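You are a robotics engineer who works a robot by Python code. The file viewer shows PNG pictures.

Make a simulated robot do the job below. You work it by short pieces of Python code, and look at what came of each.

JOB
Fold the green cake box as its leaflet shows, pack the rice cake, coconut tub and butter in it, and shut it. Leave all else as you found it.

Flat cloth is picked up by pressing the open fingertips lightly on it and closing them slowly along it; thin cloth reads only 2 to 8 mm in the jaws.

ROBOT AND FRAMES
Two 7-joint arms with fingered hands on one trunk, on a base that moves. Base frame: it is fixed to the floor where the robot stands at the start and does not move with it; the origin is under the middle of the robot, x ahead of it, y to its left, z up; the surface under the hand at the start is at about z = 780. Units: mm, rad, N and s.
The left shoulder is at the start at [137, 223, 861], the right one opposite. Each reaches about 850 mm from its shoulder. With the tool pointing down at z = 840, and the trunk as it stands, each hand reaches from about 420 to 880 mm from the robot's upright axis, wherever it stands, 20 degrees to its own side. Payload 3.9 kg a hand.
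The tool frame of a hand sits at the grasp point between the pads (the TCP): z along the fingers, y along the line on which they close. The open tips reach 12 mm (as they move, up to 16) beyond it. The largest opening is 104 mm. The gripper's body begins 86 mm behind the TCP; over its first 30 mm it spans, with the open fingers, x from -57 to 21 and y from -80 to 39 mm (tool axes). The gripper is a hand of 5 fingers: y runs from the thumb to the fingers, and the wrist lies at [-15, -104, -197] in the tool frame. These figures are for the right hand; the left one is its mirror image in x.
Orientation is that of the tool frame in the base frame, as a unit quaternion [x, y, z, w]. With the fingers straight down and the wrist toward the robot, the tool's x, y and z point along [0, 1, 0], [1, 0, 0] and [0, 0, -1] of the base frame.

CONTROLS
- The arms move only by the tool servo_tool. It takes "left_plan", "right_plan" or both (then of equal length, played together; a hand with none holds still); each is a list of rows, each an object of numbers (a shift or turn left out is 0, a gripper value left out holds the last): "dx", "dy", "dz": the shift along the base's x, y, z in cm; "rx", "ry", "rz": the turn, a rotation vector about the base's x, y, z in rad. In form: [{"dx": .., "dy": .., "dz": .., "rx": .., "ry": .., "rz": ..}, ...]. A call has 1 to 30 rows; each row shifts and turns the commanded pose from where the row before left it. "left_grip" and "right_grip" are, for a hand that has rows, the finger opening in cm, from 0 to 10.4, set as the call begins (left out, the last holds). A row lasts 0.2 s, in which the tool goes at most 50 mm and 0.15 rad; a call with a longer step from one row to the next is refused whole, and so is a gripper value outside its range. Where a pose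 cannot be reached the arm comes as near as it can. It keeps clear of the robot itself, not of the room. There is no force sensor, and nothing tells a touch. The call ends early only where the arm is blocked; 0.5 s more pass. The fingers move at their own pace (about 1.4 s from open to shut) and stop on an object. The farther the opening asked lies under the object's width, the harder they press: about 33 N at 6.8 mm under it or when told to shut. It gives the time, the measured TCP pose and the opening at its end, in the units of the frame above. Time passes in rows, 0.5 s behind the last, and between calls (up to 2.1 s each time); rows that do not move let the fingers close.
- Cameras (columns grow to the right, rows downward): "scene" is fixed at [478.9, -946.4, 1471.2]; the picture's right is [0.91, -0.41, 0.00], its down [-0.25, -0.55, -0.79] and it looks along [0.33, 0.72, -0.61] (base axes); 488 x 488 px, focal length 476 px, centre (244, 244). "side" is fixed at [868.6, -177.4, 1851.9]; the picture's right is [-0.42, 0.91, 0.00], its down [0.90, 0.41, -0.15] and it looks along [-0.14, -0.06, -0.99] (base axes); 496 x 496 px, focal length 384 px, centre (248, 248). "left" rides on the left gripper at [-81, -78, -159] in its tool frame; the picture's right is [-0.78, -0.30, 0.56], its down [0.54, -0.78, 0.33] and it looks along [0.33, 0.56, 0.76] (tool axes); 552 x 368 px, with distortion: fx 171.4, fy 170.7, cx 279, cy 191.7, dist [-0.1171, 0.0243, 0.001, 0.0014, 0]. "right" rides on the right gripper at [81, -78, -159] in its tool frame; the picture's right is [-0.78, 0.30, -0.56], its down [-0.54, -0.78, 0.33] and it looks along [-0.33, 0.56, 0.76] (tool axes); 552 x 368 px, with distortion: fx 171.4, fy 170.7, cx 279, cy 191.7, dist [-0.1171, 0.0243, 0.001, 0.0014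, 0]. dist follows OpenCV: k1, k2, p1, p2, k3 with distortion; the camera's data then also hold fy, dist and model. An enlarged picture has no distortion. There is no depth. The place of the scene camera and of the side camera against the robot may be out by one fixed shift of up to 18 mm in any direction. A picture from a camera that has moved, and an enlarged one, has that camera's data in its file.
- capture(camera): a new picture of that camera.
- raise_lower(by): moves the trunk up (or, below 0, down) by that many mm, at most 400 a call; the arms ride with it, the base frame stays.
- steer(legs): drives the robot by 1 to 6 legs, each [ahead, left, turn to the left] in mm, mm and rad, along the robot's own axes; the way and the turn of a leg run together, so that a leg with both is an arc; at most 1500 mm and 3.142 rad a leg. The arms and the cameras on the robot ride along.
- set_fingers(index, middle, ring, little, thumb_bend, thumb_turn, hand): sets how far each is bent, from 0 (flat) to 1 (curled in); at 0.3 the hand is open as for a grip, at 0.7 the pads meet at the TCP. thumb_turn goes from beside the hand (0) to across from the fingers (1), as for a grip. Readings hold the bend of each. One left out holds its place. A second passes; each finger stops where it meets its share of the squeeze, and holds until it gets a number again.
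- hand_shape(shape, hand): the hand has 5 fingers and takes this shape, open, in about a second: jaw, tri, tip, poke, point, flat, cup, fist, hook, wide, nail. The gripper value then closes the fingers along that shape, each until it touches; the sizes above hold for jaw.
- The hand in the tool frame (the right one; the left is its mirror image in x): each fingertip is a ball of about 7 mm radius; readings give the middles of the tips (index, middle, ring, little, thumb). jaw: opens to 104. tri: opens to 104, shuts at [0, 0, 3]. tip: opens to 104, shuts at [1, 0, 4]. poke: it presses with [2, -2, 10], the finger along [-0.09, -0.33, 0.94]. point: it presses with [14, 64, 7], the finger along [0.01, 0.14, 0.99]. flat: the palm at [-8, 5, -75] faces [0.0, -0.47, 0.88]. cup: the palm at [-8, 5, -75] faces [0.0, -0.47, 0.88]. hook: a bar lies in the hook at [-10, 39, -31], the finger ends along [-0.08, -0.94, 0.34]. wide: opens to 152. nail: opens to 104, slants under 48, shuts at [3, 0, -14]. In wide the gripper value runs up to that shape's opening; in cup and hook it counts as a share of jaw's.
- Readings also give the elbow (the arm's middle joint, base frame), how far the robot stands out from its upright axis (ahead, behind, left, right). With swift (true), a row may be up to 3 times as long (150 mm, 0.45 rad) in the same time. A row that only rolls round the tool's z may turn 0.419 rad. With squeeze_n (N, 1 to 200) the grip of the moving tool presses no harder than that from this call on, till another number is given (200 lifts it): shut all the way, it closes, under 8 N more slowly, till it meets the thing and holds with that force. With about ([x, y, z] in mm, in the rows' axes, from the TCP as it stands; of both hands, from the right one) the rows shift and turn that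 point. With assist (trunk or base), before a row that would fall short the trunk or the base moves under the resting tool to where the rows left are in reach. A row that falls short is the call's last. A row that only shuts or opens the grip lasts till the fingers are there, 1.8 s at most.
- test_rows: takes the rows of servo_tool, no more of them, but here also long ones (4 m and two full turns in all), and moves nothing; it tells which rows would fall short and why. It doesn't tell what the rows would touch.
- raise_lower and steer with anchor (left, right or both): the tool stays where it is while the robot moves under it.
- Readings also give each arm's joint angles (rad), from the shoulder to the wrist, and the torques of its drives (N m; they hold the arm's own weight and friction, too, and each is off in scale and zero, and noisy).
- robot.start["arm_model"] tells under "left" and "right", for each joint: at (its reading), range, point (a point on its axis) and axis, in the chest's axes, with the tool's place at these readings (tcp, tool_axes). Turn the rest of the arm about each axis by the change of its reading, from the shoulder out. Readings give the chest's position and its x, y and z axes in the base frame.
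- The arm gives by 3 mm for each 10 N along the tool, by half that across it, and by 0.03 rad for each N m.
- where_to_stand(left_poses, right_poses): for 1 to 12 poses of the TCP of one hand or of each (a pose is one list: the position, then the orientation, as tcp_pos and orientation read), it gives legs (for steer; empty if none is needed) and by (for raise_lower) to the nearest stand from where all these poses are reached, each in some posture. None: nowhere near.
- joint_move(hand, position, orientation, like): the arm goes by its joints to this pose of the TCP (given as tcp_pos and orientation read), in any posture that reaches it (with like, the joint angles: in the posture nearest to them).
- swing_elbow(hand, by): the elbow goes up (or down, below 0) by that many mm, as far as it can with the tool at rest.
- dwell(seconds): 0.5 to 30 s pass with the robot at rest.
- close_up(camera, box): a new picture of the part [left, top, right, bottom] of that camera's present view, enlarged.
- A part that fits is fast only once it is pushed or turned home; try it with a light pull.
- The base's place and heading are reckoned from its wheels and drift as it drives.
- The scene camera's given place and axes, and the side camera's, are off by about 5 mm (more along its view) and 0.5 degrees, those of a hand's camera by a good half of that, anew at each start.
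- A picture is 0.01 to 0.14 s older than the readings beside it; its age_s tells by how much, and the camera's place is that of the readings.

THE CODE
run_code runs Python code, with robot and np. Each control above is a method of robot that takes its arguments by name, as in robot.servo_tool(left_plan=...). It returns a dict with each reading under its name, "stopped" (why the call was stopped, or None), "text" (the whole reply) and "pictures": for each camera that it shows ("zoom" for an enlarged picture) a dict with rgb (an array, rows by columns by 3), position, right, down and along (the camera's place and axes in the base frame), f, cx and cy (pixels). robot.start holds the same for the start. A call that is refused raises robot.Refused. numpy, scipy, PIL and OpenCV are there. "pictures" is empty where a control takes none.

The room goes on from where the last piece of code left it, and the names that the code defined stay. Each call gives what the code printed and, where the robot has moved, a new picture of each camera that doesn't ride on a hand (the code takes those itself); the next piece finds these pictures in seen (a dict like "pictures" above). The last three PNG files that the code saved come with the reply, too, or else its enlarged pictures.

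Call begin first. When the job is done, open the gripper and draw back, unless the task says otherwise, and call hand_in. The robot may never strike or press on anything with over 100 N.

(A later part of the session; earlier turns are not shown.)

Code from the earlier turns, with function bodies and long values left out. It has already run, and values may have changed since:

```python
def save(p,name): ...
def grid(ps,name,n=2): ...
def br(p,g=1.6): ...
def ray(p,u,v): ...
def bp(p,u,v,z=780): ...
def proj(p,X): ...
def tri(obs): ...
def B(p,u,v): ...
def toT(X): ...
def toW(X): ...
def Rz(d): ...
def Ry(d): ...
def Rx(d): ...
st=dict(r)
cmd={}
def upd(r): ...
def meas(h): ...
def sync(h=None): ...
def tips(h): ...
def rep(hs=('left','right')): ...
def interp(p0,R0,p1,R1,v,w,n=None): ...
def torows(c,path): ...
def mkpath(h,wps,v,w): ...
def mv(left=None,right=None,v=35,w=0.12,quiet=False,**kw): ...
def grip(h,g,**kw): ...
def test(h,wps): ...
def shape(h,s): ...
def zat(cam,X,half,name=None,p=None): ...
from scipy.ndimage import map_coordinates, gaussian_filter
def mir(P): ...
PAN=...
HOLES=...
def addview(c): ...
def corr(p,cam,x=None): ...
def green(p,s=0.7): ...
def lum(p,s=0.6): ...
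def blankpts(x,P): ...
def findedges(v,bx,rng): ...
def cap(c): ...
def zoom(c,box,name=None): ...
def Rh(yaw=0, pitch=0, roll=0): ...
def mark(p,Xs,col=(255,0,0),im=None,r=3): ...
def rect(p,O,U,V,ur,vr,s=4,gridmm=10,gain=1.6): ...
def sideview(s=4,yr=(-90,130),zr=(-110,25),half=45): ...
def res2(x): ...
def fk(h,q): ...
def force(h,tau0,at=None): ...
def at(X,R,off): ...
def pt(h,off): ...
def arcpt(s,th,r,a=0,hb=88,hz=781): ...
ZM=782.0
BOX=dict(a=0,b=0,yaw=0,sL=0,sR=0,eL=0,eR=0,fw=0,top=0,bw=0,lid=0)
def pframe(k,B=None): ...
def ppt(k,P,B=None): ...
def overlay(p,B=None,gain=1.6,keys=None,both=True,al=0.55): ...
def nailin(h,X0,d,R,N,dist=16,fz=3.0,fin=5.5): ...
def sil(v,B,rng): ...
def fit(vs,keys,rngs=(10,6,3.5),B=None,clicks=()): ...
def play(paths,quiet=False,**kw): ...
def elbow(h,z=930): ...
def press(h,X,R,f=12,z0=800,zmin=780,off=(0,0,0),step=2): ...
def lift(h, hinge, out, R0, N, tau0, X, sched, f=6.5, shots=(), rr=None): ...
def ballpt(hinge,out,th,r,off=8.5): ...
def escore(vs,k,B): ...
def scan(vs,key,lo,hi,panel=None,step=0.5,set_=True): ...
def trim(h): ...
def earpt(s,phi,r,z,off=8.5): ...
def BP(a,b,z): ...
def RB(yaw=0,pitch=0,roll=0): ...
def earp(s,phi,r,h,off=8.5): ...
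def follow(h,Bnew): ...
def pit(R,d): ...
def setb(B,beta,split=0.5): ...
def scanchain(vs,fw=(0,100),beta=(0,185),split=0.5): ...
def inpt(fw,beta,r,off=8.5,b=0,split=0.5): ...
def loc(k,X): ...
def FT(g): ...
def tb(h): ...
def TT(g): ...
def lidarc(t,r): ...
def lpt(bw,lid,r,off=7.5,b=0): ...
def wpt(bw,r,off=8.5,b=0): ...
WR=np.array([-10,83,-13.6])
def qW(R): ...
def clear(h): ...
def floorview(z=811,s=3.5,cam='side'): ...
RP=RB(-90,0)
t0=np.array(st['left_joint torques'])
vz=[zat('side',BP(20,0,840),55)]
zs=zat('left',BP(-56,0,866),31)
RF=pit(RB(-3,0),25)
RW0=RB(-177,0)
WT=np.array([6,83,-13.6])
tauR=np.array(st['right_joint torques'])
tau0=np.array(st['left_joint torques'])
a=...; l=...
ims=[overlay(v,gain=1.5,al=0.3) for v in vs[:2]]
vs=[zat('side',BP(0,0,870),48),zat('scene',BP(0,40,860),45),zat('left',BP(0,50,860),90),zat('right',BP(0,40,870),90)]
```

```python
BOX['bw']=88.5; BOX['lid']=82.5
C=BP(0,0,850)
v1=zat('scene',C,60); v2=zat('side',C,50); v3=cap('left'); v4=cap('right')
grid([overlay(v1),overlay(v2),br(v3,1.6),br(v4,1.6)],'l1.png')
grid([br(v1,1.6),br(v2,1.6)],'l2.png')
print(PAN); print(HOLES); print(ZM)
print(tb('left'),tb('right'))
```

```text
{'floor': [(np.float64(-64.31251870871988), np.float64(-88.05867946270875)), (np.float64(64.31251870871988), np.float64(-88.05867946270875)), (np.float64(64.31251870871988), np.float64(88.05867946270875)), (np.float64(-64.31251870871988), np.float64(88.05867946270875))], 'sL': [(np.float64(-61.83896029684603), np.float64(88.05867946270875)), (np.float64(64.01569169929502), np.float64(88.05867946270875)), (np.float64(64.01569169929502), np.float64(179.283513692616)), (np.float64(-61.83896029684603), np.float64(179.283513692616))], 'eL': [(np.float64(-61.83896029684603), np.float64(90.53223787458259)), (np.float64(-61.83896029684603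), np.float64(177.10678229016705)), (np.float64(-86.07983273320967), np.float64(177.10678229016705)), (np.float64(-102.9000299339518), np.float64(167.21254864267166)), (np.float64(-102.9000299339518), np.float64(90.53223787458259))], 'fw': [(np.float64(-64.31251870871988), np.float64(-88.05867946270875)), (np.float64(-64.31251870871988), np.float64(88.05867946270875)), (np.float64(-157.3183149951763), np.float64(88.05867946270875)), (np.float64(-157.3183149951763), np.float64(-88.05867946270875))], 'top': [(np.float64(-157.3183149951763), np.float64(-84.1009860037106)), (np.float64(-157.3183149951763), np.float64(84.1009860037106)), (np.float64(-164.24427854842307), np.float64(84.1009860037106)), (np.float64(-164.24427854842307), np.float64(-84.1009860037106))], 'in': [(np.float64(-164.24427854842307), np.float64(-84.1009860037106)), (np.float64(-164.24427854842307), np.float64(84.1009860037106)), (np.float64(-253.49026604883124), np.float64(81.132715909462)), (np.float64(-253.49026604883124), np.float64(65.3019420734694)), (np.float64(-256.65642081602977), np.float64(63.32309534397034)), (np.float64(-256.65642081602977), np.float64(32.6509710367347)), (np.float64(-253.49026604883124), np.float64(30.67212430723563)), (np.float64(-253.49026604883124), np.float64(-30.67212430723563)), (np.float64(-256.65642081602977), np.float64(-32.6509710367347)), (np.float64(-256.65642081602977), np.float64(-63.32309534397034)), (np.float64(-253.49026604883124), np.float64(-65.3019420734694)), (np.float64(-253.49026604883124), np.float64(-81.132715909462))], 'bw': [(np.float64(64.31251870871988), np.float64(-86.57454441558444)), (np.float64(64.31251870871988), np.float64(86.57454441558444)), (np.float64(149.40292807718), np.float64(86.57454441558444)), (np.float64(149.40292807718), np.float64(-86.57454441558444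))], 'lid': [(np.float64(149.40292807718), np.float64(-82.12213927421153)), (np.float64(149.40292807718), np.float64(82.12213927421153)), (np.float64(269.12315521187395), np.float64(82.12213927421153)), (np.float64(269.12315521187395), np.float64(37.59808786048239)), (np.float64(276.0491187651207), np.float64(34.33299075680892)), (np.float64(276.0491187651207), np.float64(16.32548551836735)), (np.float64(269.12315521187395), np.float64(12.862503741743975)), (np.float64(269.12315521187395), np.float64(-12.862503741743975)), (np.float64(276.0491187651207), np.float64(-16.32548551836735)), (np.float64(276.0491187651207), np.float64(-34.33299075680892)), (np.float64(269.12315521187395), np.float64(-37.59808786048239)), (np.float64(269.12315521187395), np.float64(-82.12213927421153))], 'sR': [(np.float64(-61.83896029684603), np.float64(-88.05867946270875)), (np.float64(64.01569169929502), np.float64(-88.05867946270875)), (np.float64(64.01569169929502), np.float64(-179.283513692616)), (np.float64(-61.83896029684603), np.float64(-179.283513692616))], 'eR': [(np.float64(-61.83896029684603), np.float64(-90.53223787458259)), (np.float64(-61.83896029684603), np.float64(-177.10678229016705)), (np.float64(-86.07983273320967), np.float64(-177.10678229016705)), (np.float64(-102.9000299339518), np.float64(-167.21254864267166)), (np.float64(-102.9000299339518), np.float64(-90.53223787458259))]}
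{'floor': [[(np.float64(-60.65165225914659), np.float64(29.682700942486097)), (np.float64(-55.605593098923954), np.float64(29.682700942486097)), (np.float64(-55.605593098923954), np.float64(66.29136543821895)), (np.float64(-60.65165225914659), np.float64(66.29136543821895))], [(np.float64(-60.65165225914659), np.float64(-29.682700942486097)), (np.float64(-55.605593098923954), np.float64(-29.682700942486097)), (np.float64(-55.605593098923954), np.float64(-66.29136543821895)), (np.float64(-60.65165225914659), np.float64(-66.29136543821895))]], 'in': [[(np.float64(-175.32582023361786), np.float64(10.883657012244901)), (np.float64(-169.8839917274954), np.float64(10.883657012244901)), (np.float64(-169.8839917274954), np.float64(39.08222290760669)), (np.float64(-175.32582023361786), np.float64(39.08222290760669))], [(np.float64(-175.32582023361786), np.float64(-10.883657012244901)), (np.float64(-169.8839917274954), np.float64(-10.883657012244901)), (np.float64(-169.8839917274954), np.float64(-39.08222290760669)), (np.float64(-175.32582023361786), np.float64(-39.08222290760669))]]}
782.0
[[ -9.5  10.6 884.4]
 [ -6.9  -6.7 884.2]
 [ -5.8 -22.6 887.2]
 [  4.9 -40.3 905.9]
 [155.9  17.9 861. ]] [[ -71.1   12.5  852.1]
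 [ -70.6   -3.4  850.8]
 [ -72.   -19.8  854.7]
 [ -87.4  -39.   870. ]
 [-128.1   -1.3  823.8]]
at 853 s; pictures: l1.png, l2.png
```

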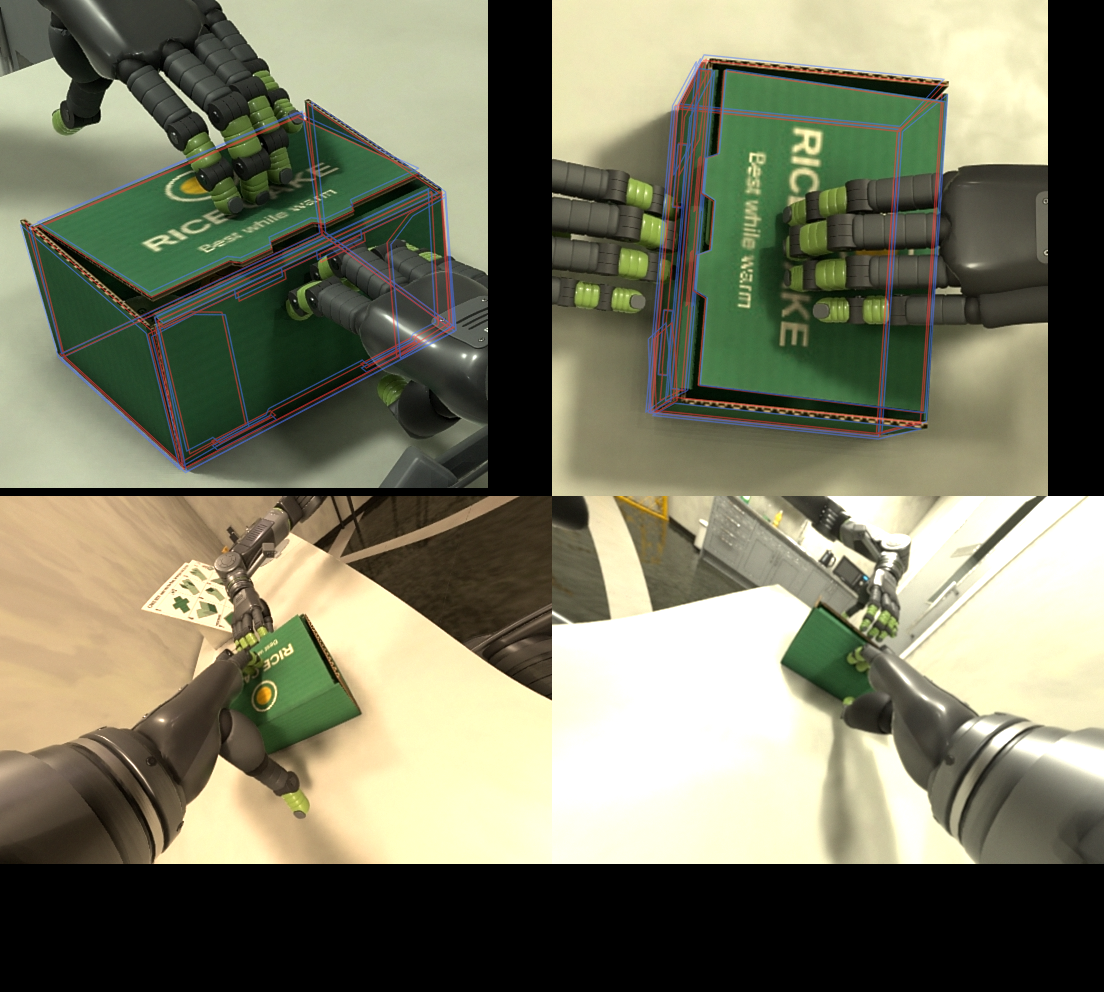

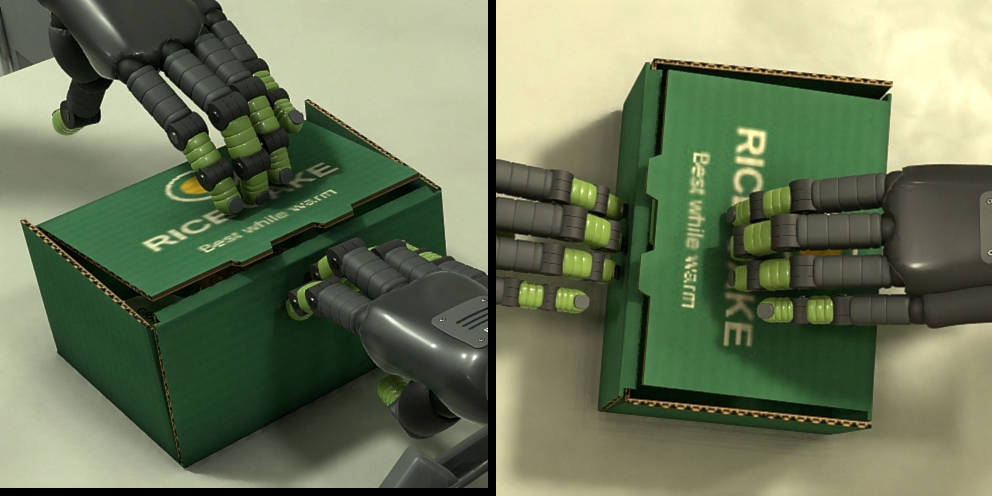

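```python
def look(keys=('a','b','yaw','bw','lid'),show=True,rngs=(5,3)):
    C=BP(0,0,850)
    v1=zat('scene',C,60); v2=zat('side',C,50)
    fit([v1,v2],list(keys),rngs)
    T=loc('floor',ppt('lid',[276.05,0,0]))+[0,0,ZM]
    print('tongue tip',T.round(1),'left tips',tb('left')[:3].round(1).tolist(),'F',force('left',tau0).round(1))
    if show:
        E=BP(-57,0,875)
        w1=zat('scene',E,30); w2=zat('side',E,30)
        grid([overlay(v1,al=0.4),overlay(v2,al=0.4),br(w1,1.9),br(w2,1.9)],'l1.png')
    return v1,v2
look(show=False)
RL=pit(RW0,-9)
print(loc('floor',pt('left',np.array(WT)))+[0,0,ZM])
def lgo(a,z,b=0,v=4): mv(left=at(BP(a,b,z),RL,WT),v=v,quiet=True)
c=cmd['left'] if isinstance(cmd,dict) else cmd('left')
print(loc('floor',c[0]+c[1]@np.array(WT))+[0,0,ZM])
```

```text
{'a': -86.1, 'b': 20.8, 'yaw': 91.7, 'bw': 88.8, 'lid': 81.9} n {'sL': 46, 'fw': 10, 'bw': 46, 'lid': 7, 'sR': 49, 'eL': 1} med 0.85
tongue tip [-58.8  -0.  887.6] left tips [[-9.9, 11.3, 884.4], [-7.4, -6.0, 884.2], [-6.4, -22.0, 887.2]] F [-1.6 -0.7  1.1]
[ -8.2  -0.6 884. ]
[ -8.8   0.7 884.9]
at 853 s; pictures: 1290_zoom.png, 1291_zoom.png
```

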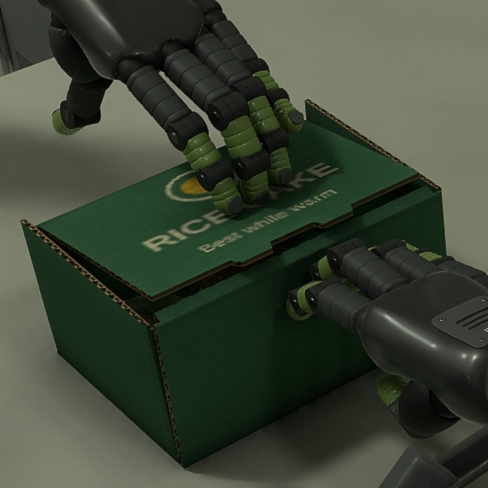

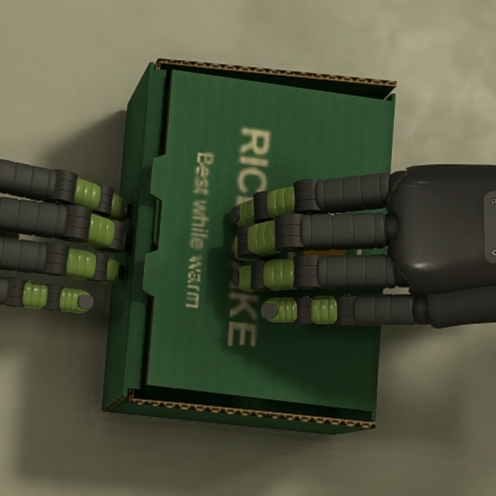

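```python
lgo(0,882); lgo(8,879.5)
look();
```

```text
{'a': -86.1, 'b': 20.8, 'yaw': 91.7, 'bw': 88.6, 'lid': 80.8} n {'sL': 50, 'fw': 15, 'bw': 43, 'lid': 6, 'sR': 40, 'eL': 1} med 1.12
tongue tip [-58.2  -0.  890.2] left tips [[8.1, 10.6, 879.6], [11.0, -6.0, 879.6], [11.6, -22.7, 882.4]] F [-1.3 -1.6  0.3]
at 855 s; pictures: scene, side, l1.png
```

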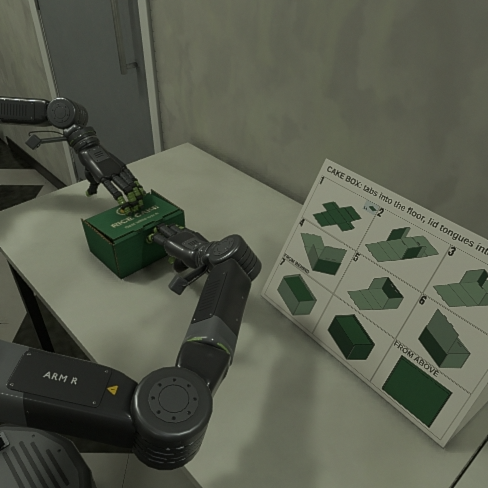

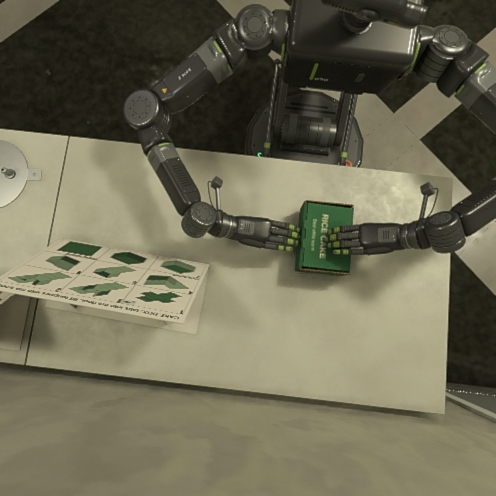

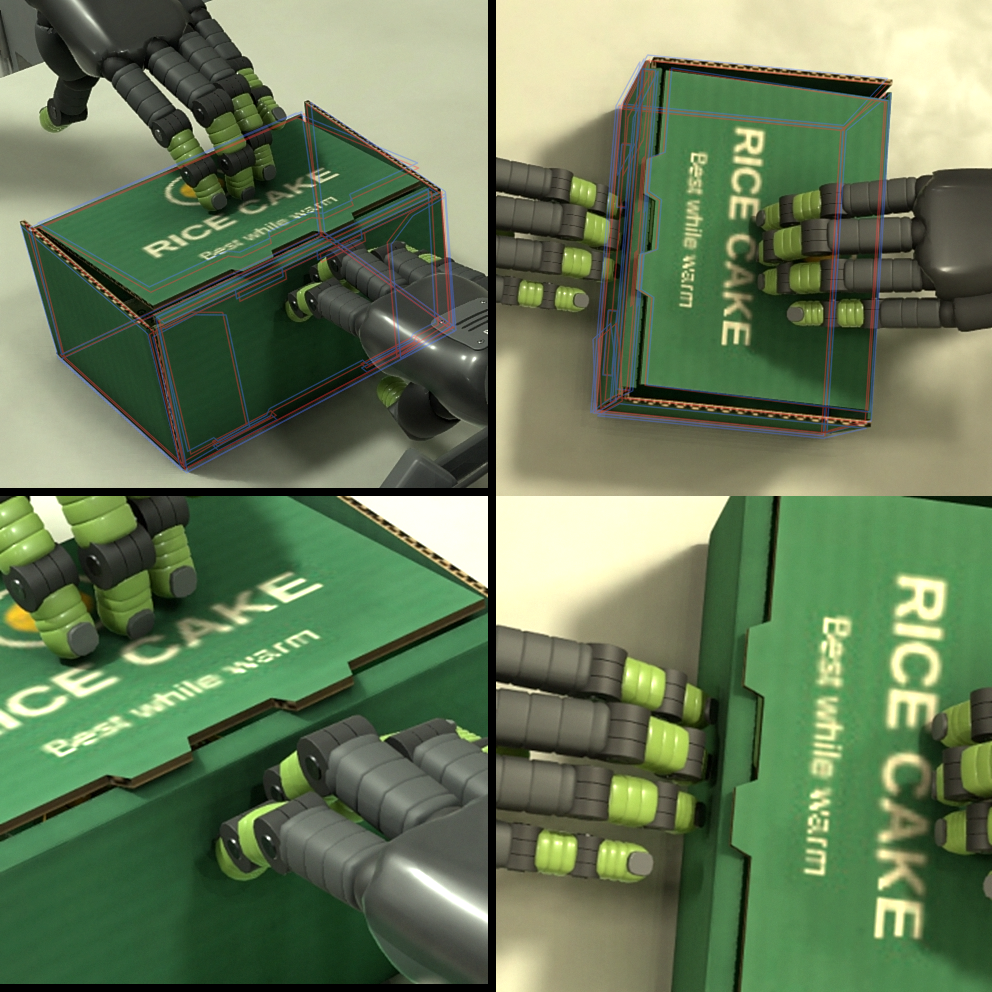

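```python
def look2(show=True,lo=80,hi=102,blo=78,bhi=92):
    C=BP(0,0,850)
    v1=zat('scene',C,60); v2=zat('side',C,50)
    E=BP(-57,0,875)
    w1=zat('scene',E,30); w2=zat('side',E,30)
    best=None
    S=[]
    for bw in np.arange(blo,bhi,0.5):
        for tot in np.arange(168,186,0.5):
            B={**BOX,'bw':bw,'lid':tot-bw}
            S.append((escore([v1,v2,w1,w2],'lid',B),bw,tot-bw))
    S.sort(reverse=True); print([(round(s,1),a,b) for s,a,b in S[:4]])
    BOX['bw'],BOX['lid']=float(S[0][1]),float(S[0][2])
    T=loc('floor',ppt('lid',[276.05,0,0]))+[0,0,ZM]
    print('tongue tip',T.round(1),'left tips',tb('left')[:3].round(1).tolist(),'F',force('left',tau0).round(1))
    if show: grid([overlay(v1,al=0.4,keys=['lid','top','bw']),overlay(v2,al=0.4,keys=['lid','top','bw']),br(w1,1.9),br(w2,1.9)],'l1.png')
    return v1,v2,w1,w2
import time; t=time.time()
V=look2(blo=85); print(time.time()-t)
```

```text
[(np.float64(59.7), np.float64(87.5), np.float64(98.0)), (np.float64(57.6), np.float64(87.5), np.float64(97.5)), (np.float64(57.4), np.float64(87.0), np.float64(98.5)), (np.float64(57.1), np.float64(89.5), np.float64(85.5))]
tongue tip [-58.1   0.  854.9] left tips [[8.1, 10.6, 879.6], [11.0, -6.0, 879.6], [11.6, -22.7, 882.4]] F [-1.3 -1.6  0.3]
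5.630865097045898
at 855 s; pictures: l1.png
```

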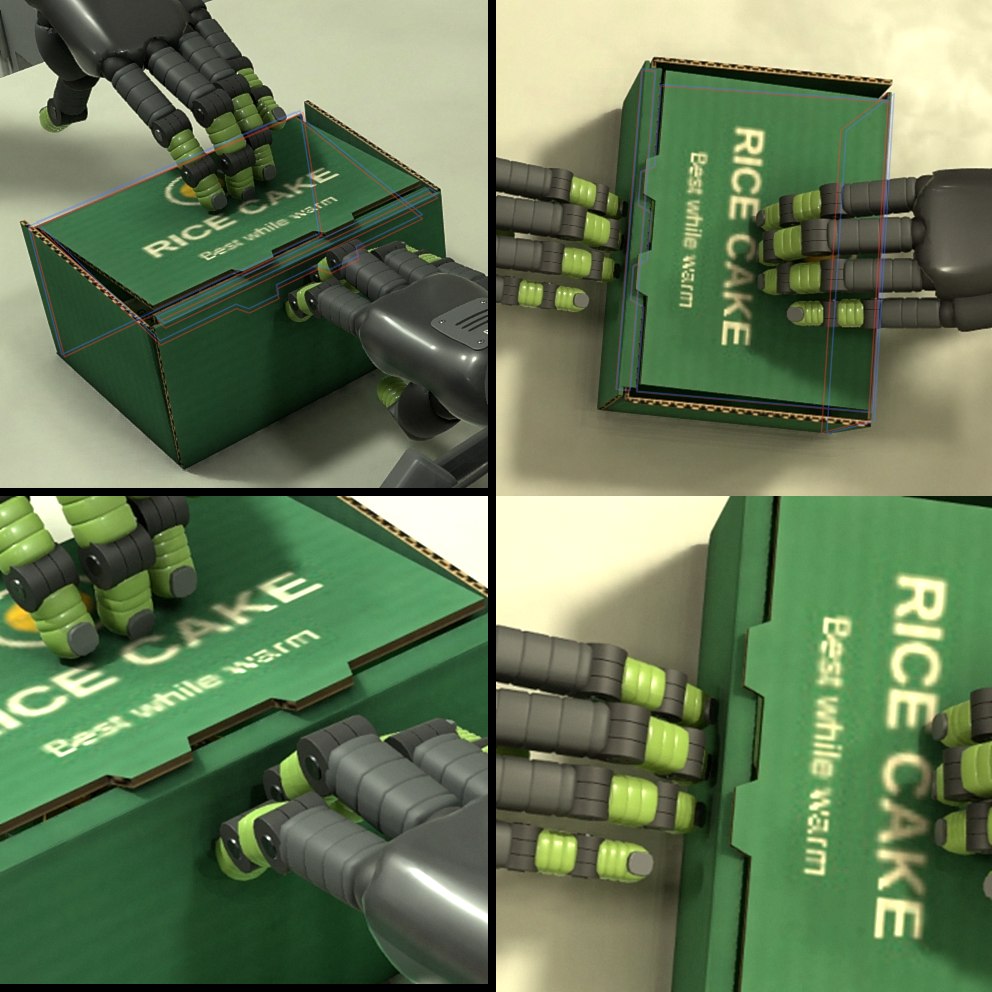

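```python
RR,BB_=np.meshgrid(np.arange(75,117,0.5),np.arange(-65,65,0.5),indexing='ij')
LP=np.stack([149.4+RR.ravel(),BB_.ravel(),np.full(RR.size,-1.5)],1)
def ltex(v,B,P=LP):
    if '_R' not in v: v['_R']=gaussian_filter(v['rgb'][...,0].astype(float),0.6)
    uv=proj(v,toW(ppt('lid',P,B)))
    s=map_coordinates(v['_R'],[uv[:,1]-.5,uv[:,0]-.5],order=1,mode='nearest').reshape(RR.shape)
    s=s-gaussian_filter(s,8); return (s-s.mean())/s.std()
for bw in (88,89.5):
    sc=[((ltex(V[0],{**BOX,'bw':bw,'lid':t-bw})*ltex(V[1],{**BOX,'bw':bw,'lid':t-bw})).mean(),t) for t in np.arange(168,182,0.25)]
    print(bw,max(sc))
BOX['bw']=89; BOX['lid']=max(sc)[1]-89
grid([overlay(V[2],al=0.5,keys=['lid','top'],gain=1.9),overlay(V[3],al=0.5,keys=['lid','top'],gain=1.9)],'l1.png')
```

```text
88 (np.float64(0.9056594485101606), np.float64(174.5))
89.5 (np.float64(0.9160911186188222), np.float64(174.5))
at 855 s; pictures: l1.png
```

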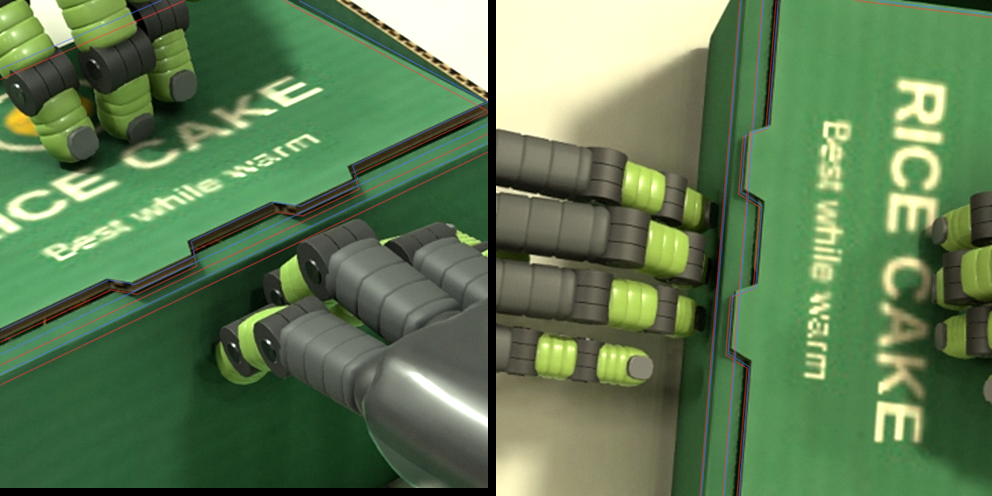

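```python
BOX['bw']=89.2; BOX['lid']=174.5-89.2
REF=[ltex(V[0],BOX),ltex(V[1],BOX)]
def look3(show=True,refit=False):
    C=BP(0,0,850)
    v1=zat('scene',C,60); v2=zat('side',C,50)
    if refit: fit([v1,v2],['a','b','yaw'],(5,3))
    def sc(bw,t):
        B={**BOX,'bw':bw,'lid':t-bw}
        return (ltex(v1,B)*REF[0]).mean()+(ltex(v2,B)*REF[1]).mean()
    b0,t0=BOX['bw'],BOX['bw']+BOX['lid']
    s,b0,t0=max((sc(b,t),b,t) for b in b0+np.arange(-8,8.1,1) for t in t0+np.arange(-6,8.1,1))
    s,b0,t0=max((sc(b,t),b,t) for b in b0+np.arange(-.8,.81,.2) for t in t0+np.arange(-.8,.81,.2))
    BOX['bw'],BOX['lid']=float(b0),float(t0-b0)
    T=loc('floor',ppt('lid',[276.05,0,0]))+[0,0,ZM]
    print('ncc',round(s/2,2),'bw',round(b0,1),'tot',round(t0,1),'tongue tip',T.round(1),'left tips',tb('left')[:2].round(1).tolist(),'F',force('left',tau0).round(1))
    if show:
        E=BP(-57,0,875); w1=zat('scene',E,30); w2=zat('side',E,30)
        grid([overlay(v1,al=0.35),overlay(v2,al=0.35),br(w1,1.9),br(w2,1.9)],'l1.png')
    return T
look3(False)
for a,z in [(16,878.6),(24,877.6)]:
    lgo(a,z); T=look3(a==24)
    if T[0]>-57: break
```

```text
ncc 1.0 bw 89.2 tot 174.5 tongue tip [-60.6  -0.  879.2] left tips [[8.1, 10.6, 879.6], [11.0, -6.0, 879.6]] F [-1.3 -1.6  0.3]
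ncc 0.99 bw 86.8 tot 174.5 tongue tip [-57.   -0.  879.1] left tips [[13.3, 10.8, 881.2], [14.6, -6.5, 880.1]] F [-1.5 -1.6  0.8]
ncc 0.99 bw 81.6 tot 175.7 tongue tip [-49.6  -0.  875.7] left tips [[22.9, 13.1, 878.5], [24.9, -3.6, 878.0]] F [-1.5 -1.   1.5]
at 857 s; pictures: scene, side, l1.png
```

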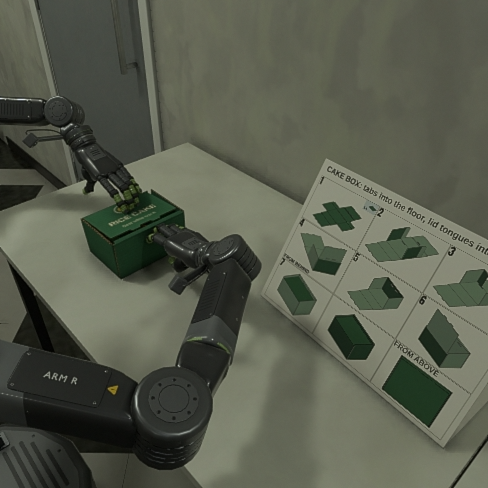

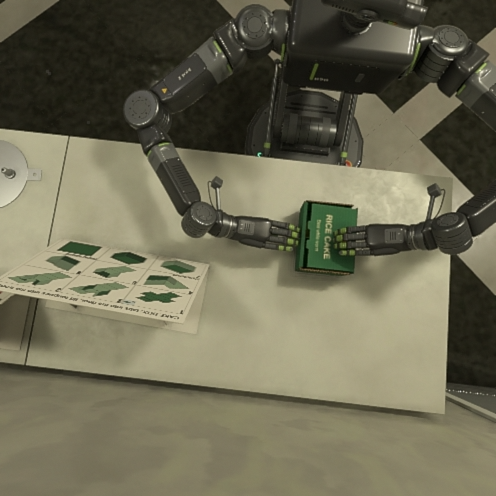

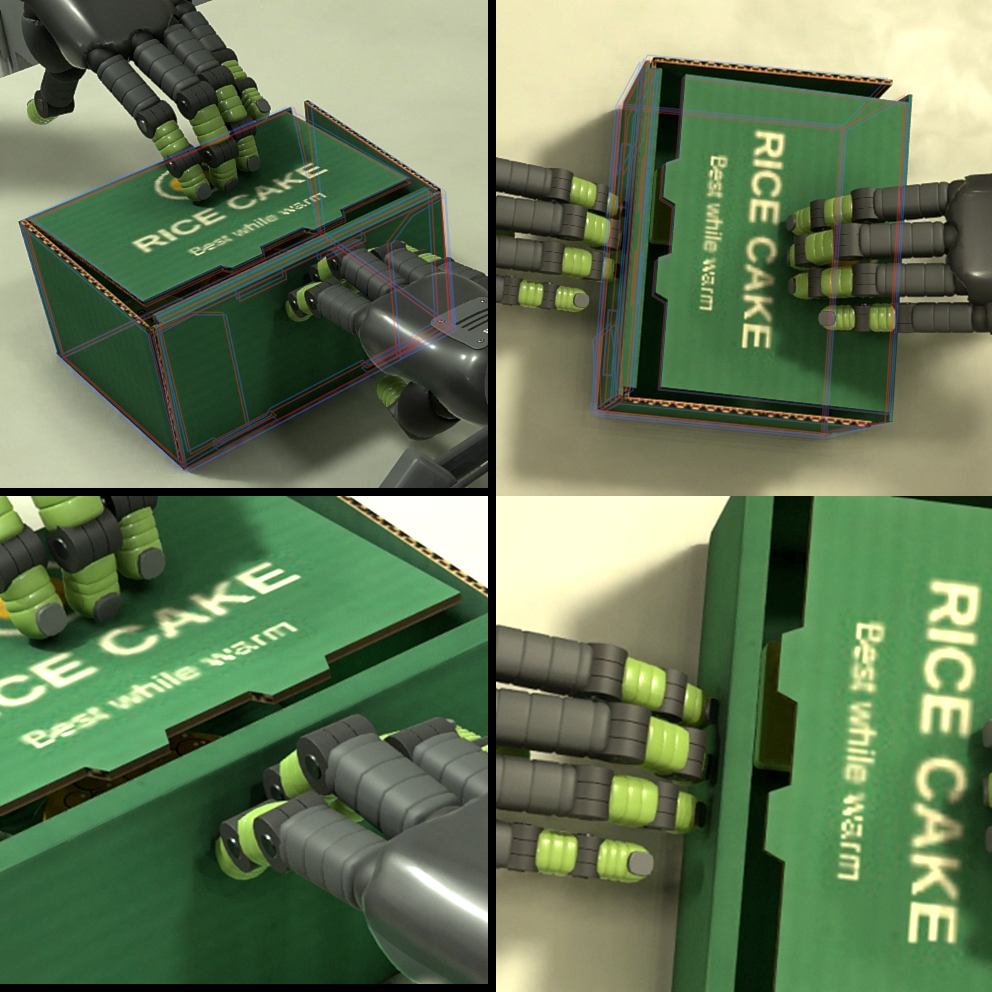

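```python
lgo(23,875.6); T=look3(False)
w=zat('left',BP(-56,0,868),40)
grid([br(w,1.8),overlay(w,gain=1.8,keys=['in','top','lid'],al=0.4)],'l2.png')
```

```text
ncc 0.99 bw 82.0 tot 177.1 tongue tip [-50.3  -0.  872.7] left tips [[20.8, 11.2, 876.3], [21.8, -5.6, 877.0]] F [-1.7 -0.9  1.1]
at 857 s; pictures: scene, side, l2.png
```

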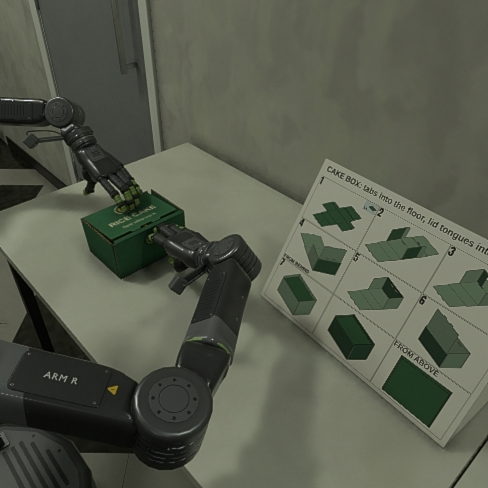

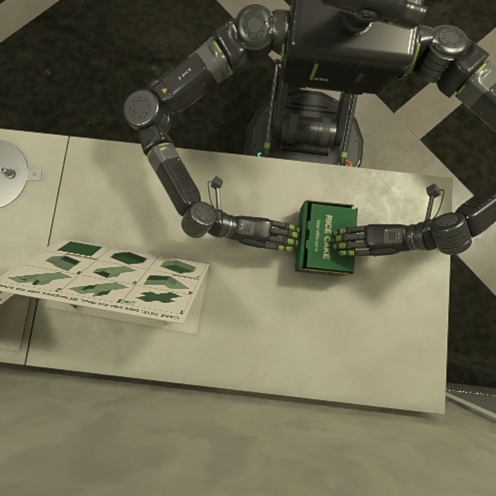

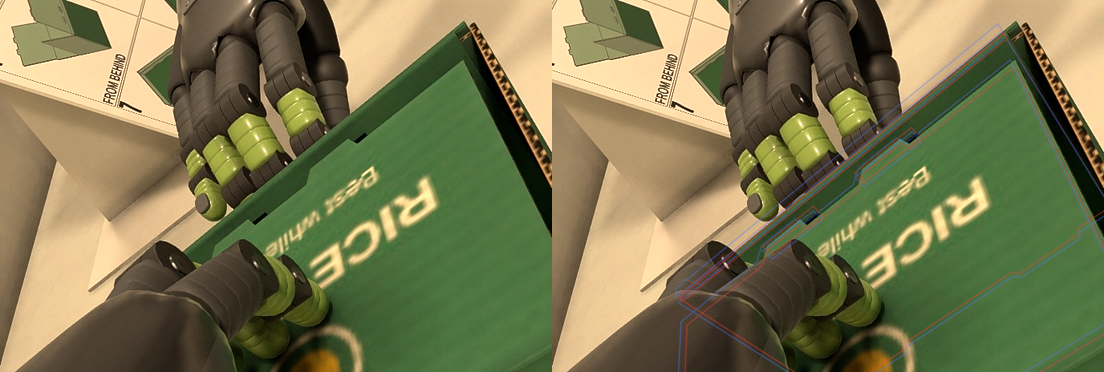

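```python
lgo(20.5,873.6); T=look3(False)
w=zat('left',BP(-56,10,868),31)
grid([br(w,1.8),overlay(w,gain=1.8,keys=['in','top','lid'],al=0.4)],'l2.png')
```

```text
ncc 0.99 bw 83.2 tot 178.3 tongue tip [-52.2   0.  870.3] left tips [[18.4, 11.4, 874.2], [19.5, -5.4, 874.9]] F [-2.1 -0.2  1.6]
at 858 s; pictures: scene, side, l2.png
```

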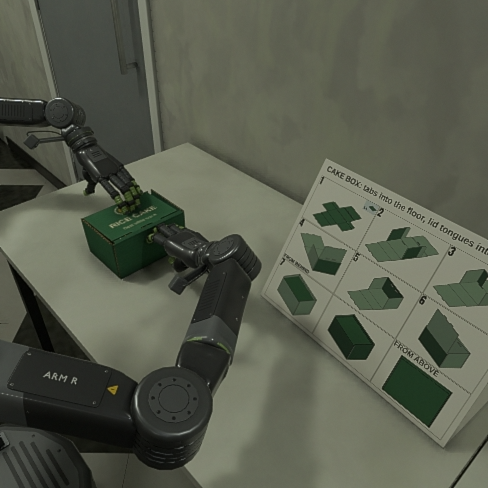

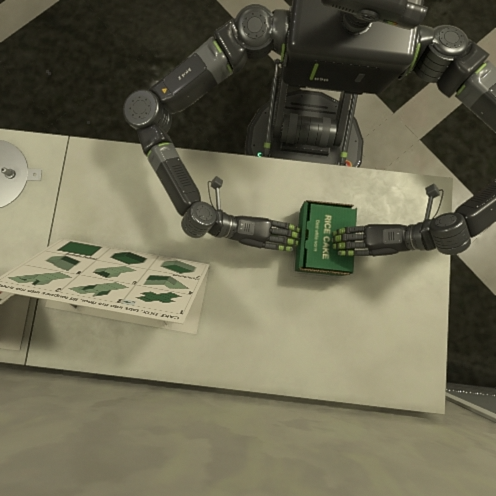

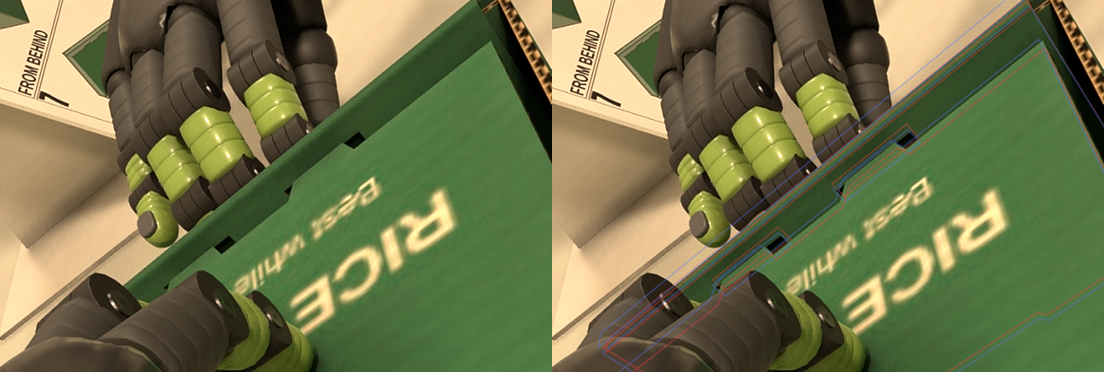

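```python
lgo(18.5,871.5); T=look3(False)
w=zat('left',BP(-56,10,868),31)
grid([br(w,1.8),overlay(w,gain=1.8,keys=['in','top','lid'],al=0.4)],'l2.png')
```

```text
ncc 0.99 bw 85.2 tot 180.9 tongue tip [-55.2  -0.  864.8] left tips [[17.5, 11.6, 873.8], [19.6, -4.8, 872.7]] F [-1.5  0.   2.4]
at 858 s; pictures: scene, side, l2.png
```

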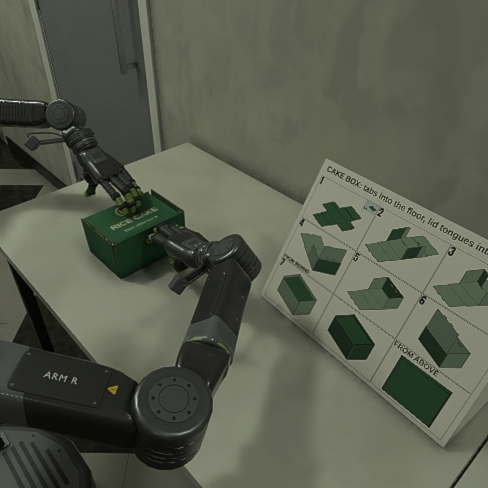

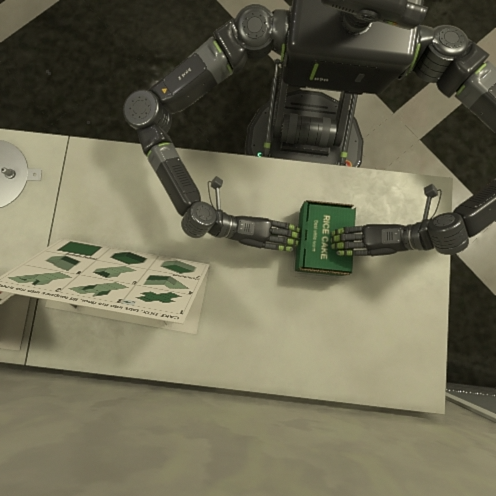

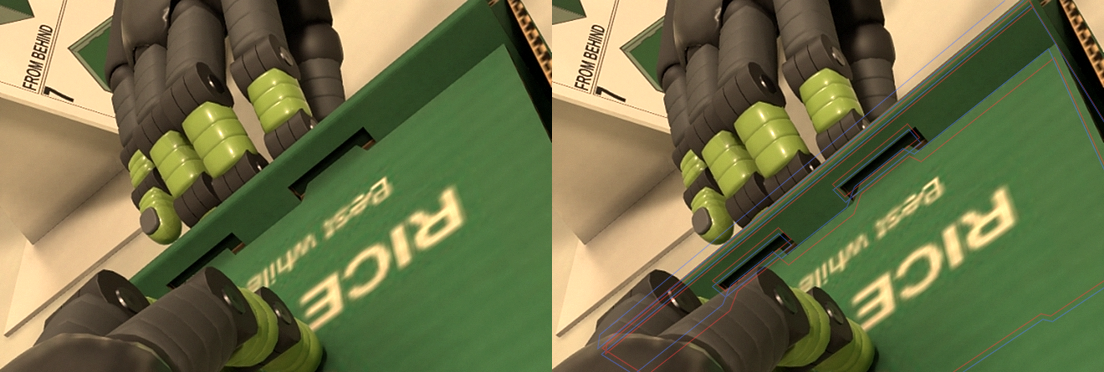

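```python
lgo(16.5,872.6); T=look3(False)
w=zat('left',BP(-56,10,868),31)
ims=[br(w,1.8)]
lgo(13.5,873.0); T=look3(False)
w=zat('left',BP(-56,10,868),31)
grid(ims+[br(w,1.8)],'l2.png')
```

```text
ncc 0.99 bw 86.4 tot 180.9 tongue tip [-57.   -0.  864.9] left tips [[14.0, 10.9, 873.7], [16.1, -5.5, 872.6]] F [-1.6 -0.3  2. ]
ncc 0.99 bw 86.6 tot 181.1 tongue tip [-57.3   0.  864.5] left tips [[13.8, 11.5, 875.0], [16.4, -5.5, 872.8]] F [-1.7  0.   1.9]
at 859 s; pictures: scene, side, l2.png
```

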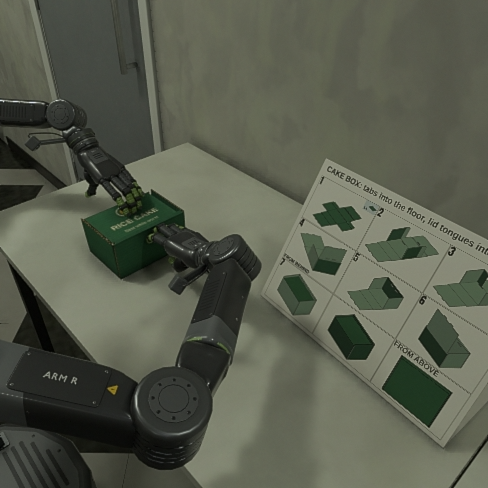

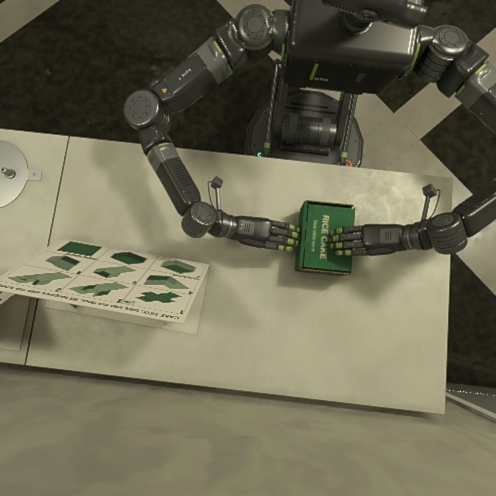

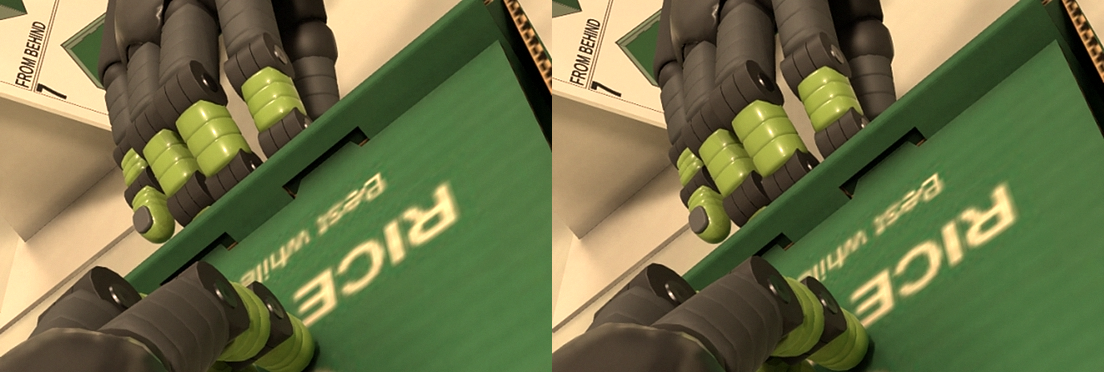

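```python
lgo(12.5,874.6); T=look3(False)
w=zat('left',BP(-56,10,868),31)
ims=[br(w,1.8)]
upd(robot.dwell(seconds=0.5)); T=look3(False)
w=zat('side',BP(-56,0,868),25)
grid(ims+[br(w,1.9)],'l2.png')
```

```text
ncc 0.99 bw 86.6 tot 181.1 tongue tip [-57.3   0.  864.5] left tips [[10.9, 9.8, 873.7], [13.3, -5.7, 872.8]] F [-1.5 -0.4  0.1]
ncc 0.99 bw 86.8 tot 180.9 tongue tip [-57.6  -0.  865. ] left tips [[11.1, 9.9, 873.8], [12.8, -7.1, 873.5]] F [-1.8 -0.4 -0.4]
at 860 s; pictures: scene, side, l2.png
```

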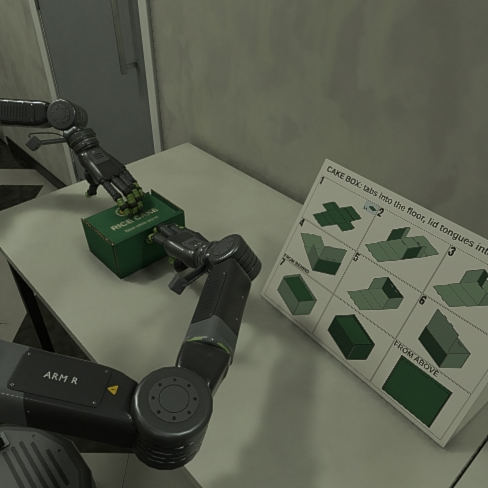

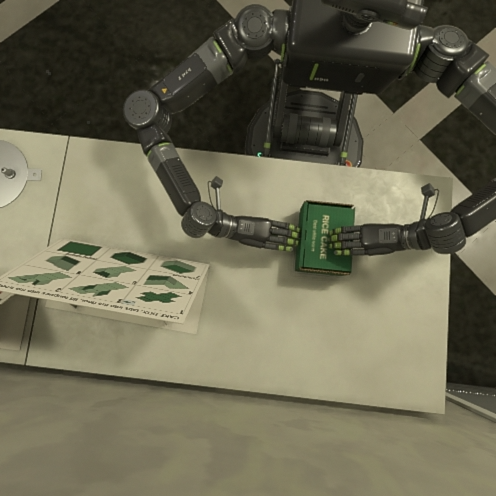

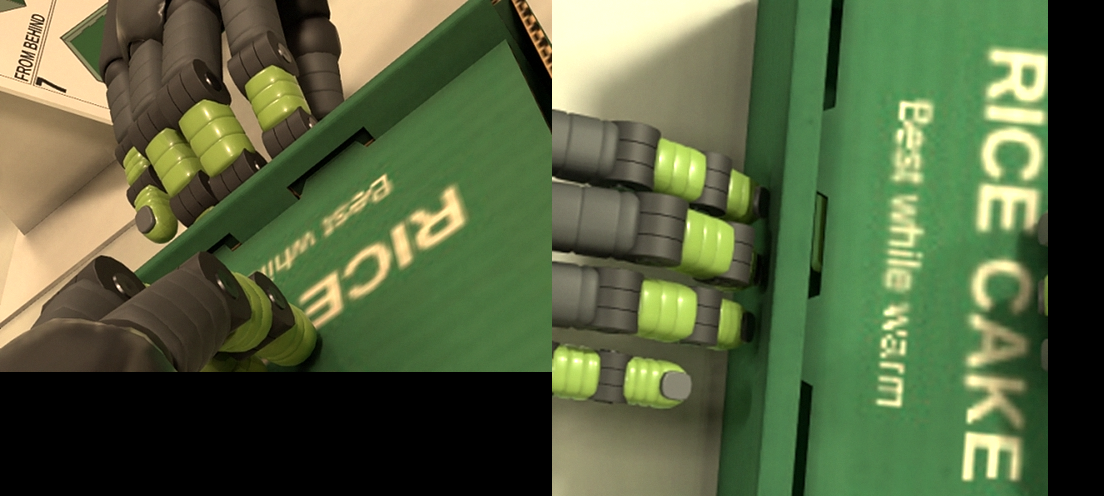

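```python
ims=[]
for a,z in [(11.5,875.6),(10.5,876.4)]:
    lgo(a,z); T=look3(False)
    w=zat('left',BP(-56,10,868),31); ims.append(br(w,1.8))
    if T[2]>866.3: break
w=zat('side',BP(-56,0,868),25)
grid(ims+[br(w,1.9)],'l2.png')
```

```text
ncc 0.99 bw 86.8 tot 180.9 tongue tip [-57.6  -0.  865. ] left tips [[10.3, 10.5, 874.6], [12.0, -6.6, 874.3]] F [-1.7 -0.9 -0.6]
ncc 0.99 bw 86.8 tot 180.9 tongue tip [-57.6  -0.  865. ] left tips [[10.1, 11.0, 875.6], [11.9, -6.0, 875.3]] F [-1.6 -0.8 -1. ]
at 861 s; pictures: scene, side, l2.png
```

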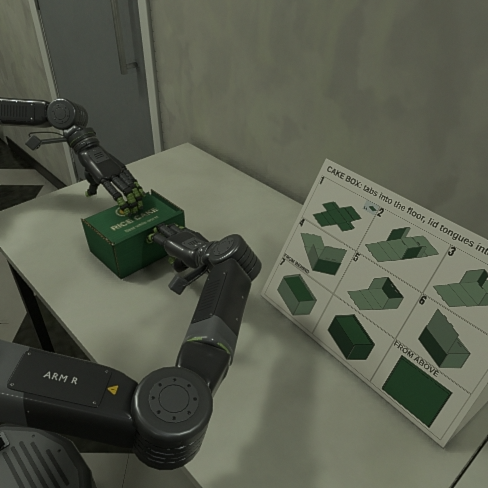

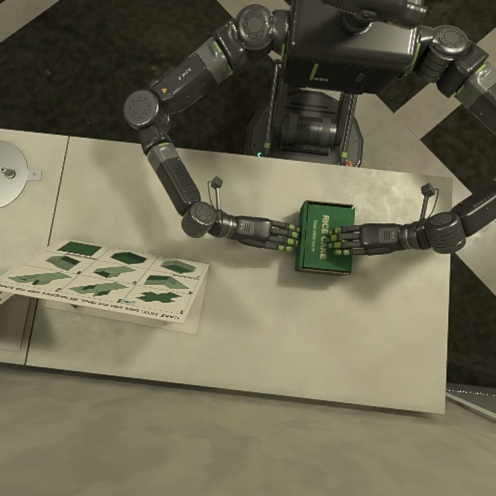

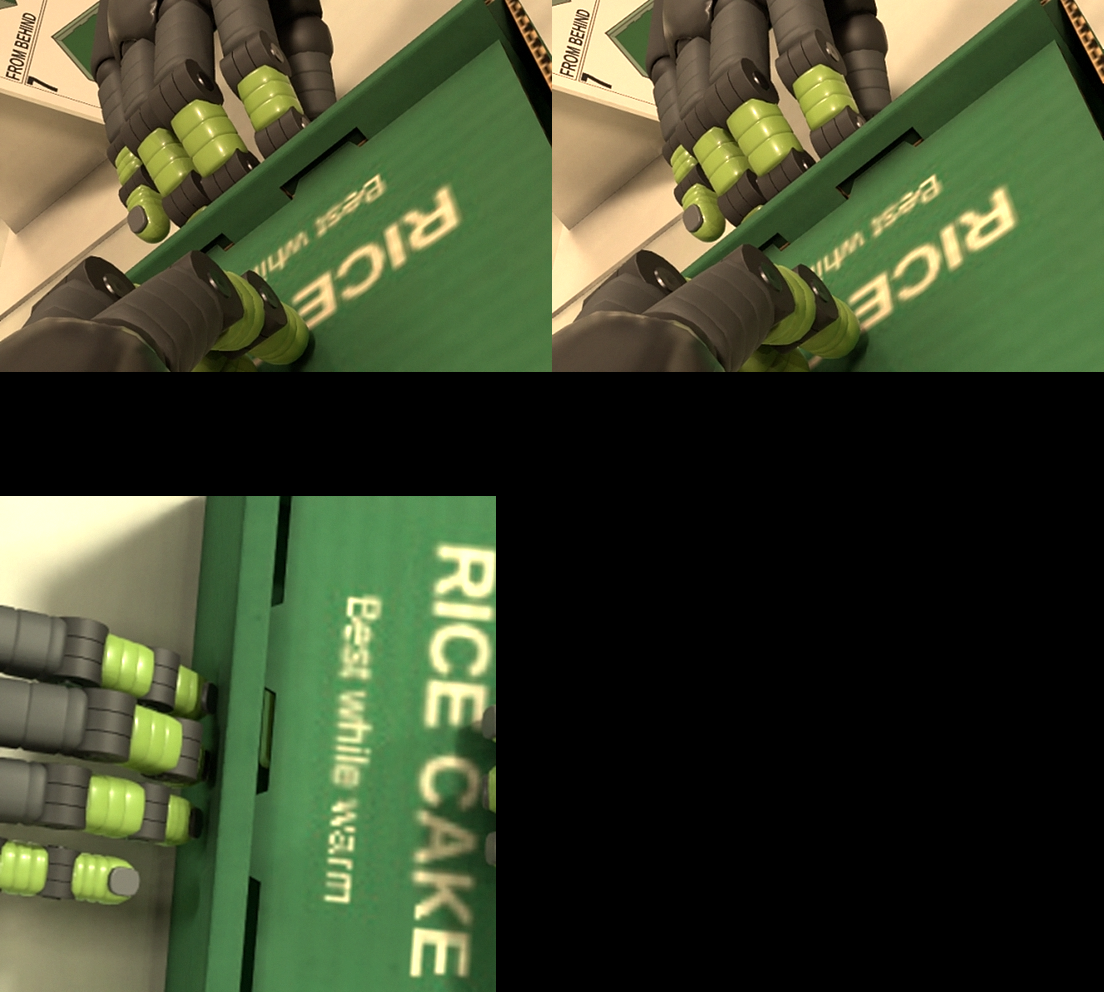

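```python
w1=zat('left',BP(-56,25,867),14); w2=zat('left',BP(-56,80,867),22); w3=zat('scene',BP(-56,-80,870),22); w4=zat('scene',BP(-56,80,870),22)
grid([br(w1,2.2),br(w2,2.2),br(w3,2.2),br(w4,2.2)],'l1.png')
grid([overlay(w1,gain=2.2,keys=['in','top','lid'],al=0.4),overlay(w2,gain=2.2,al=0.4)],'l2.png')
print(loc('floor',toT(w1['position']))+[0,0,ZM])
```

```text
[184.   99.1 997.9]
at 861 s; pictures: l1.png, l2.png
```

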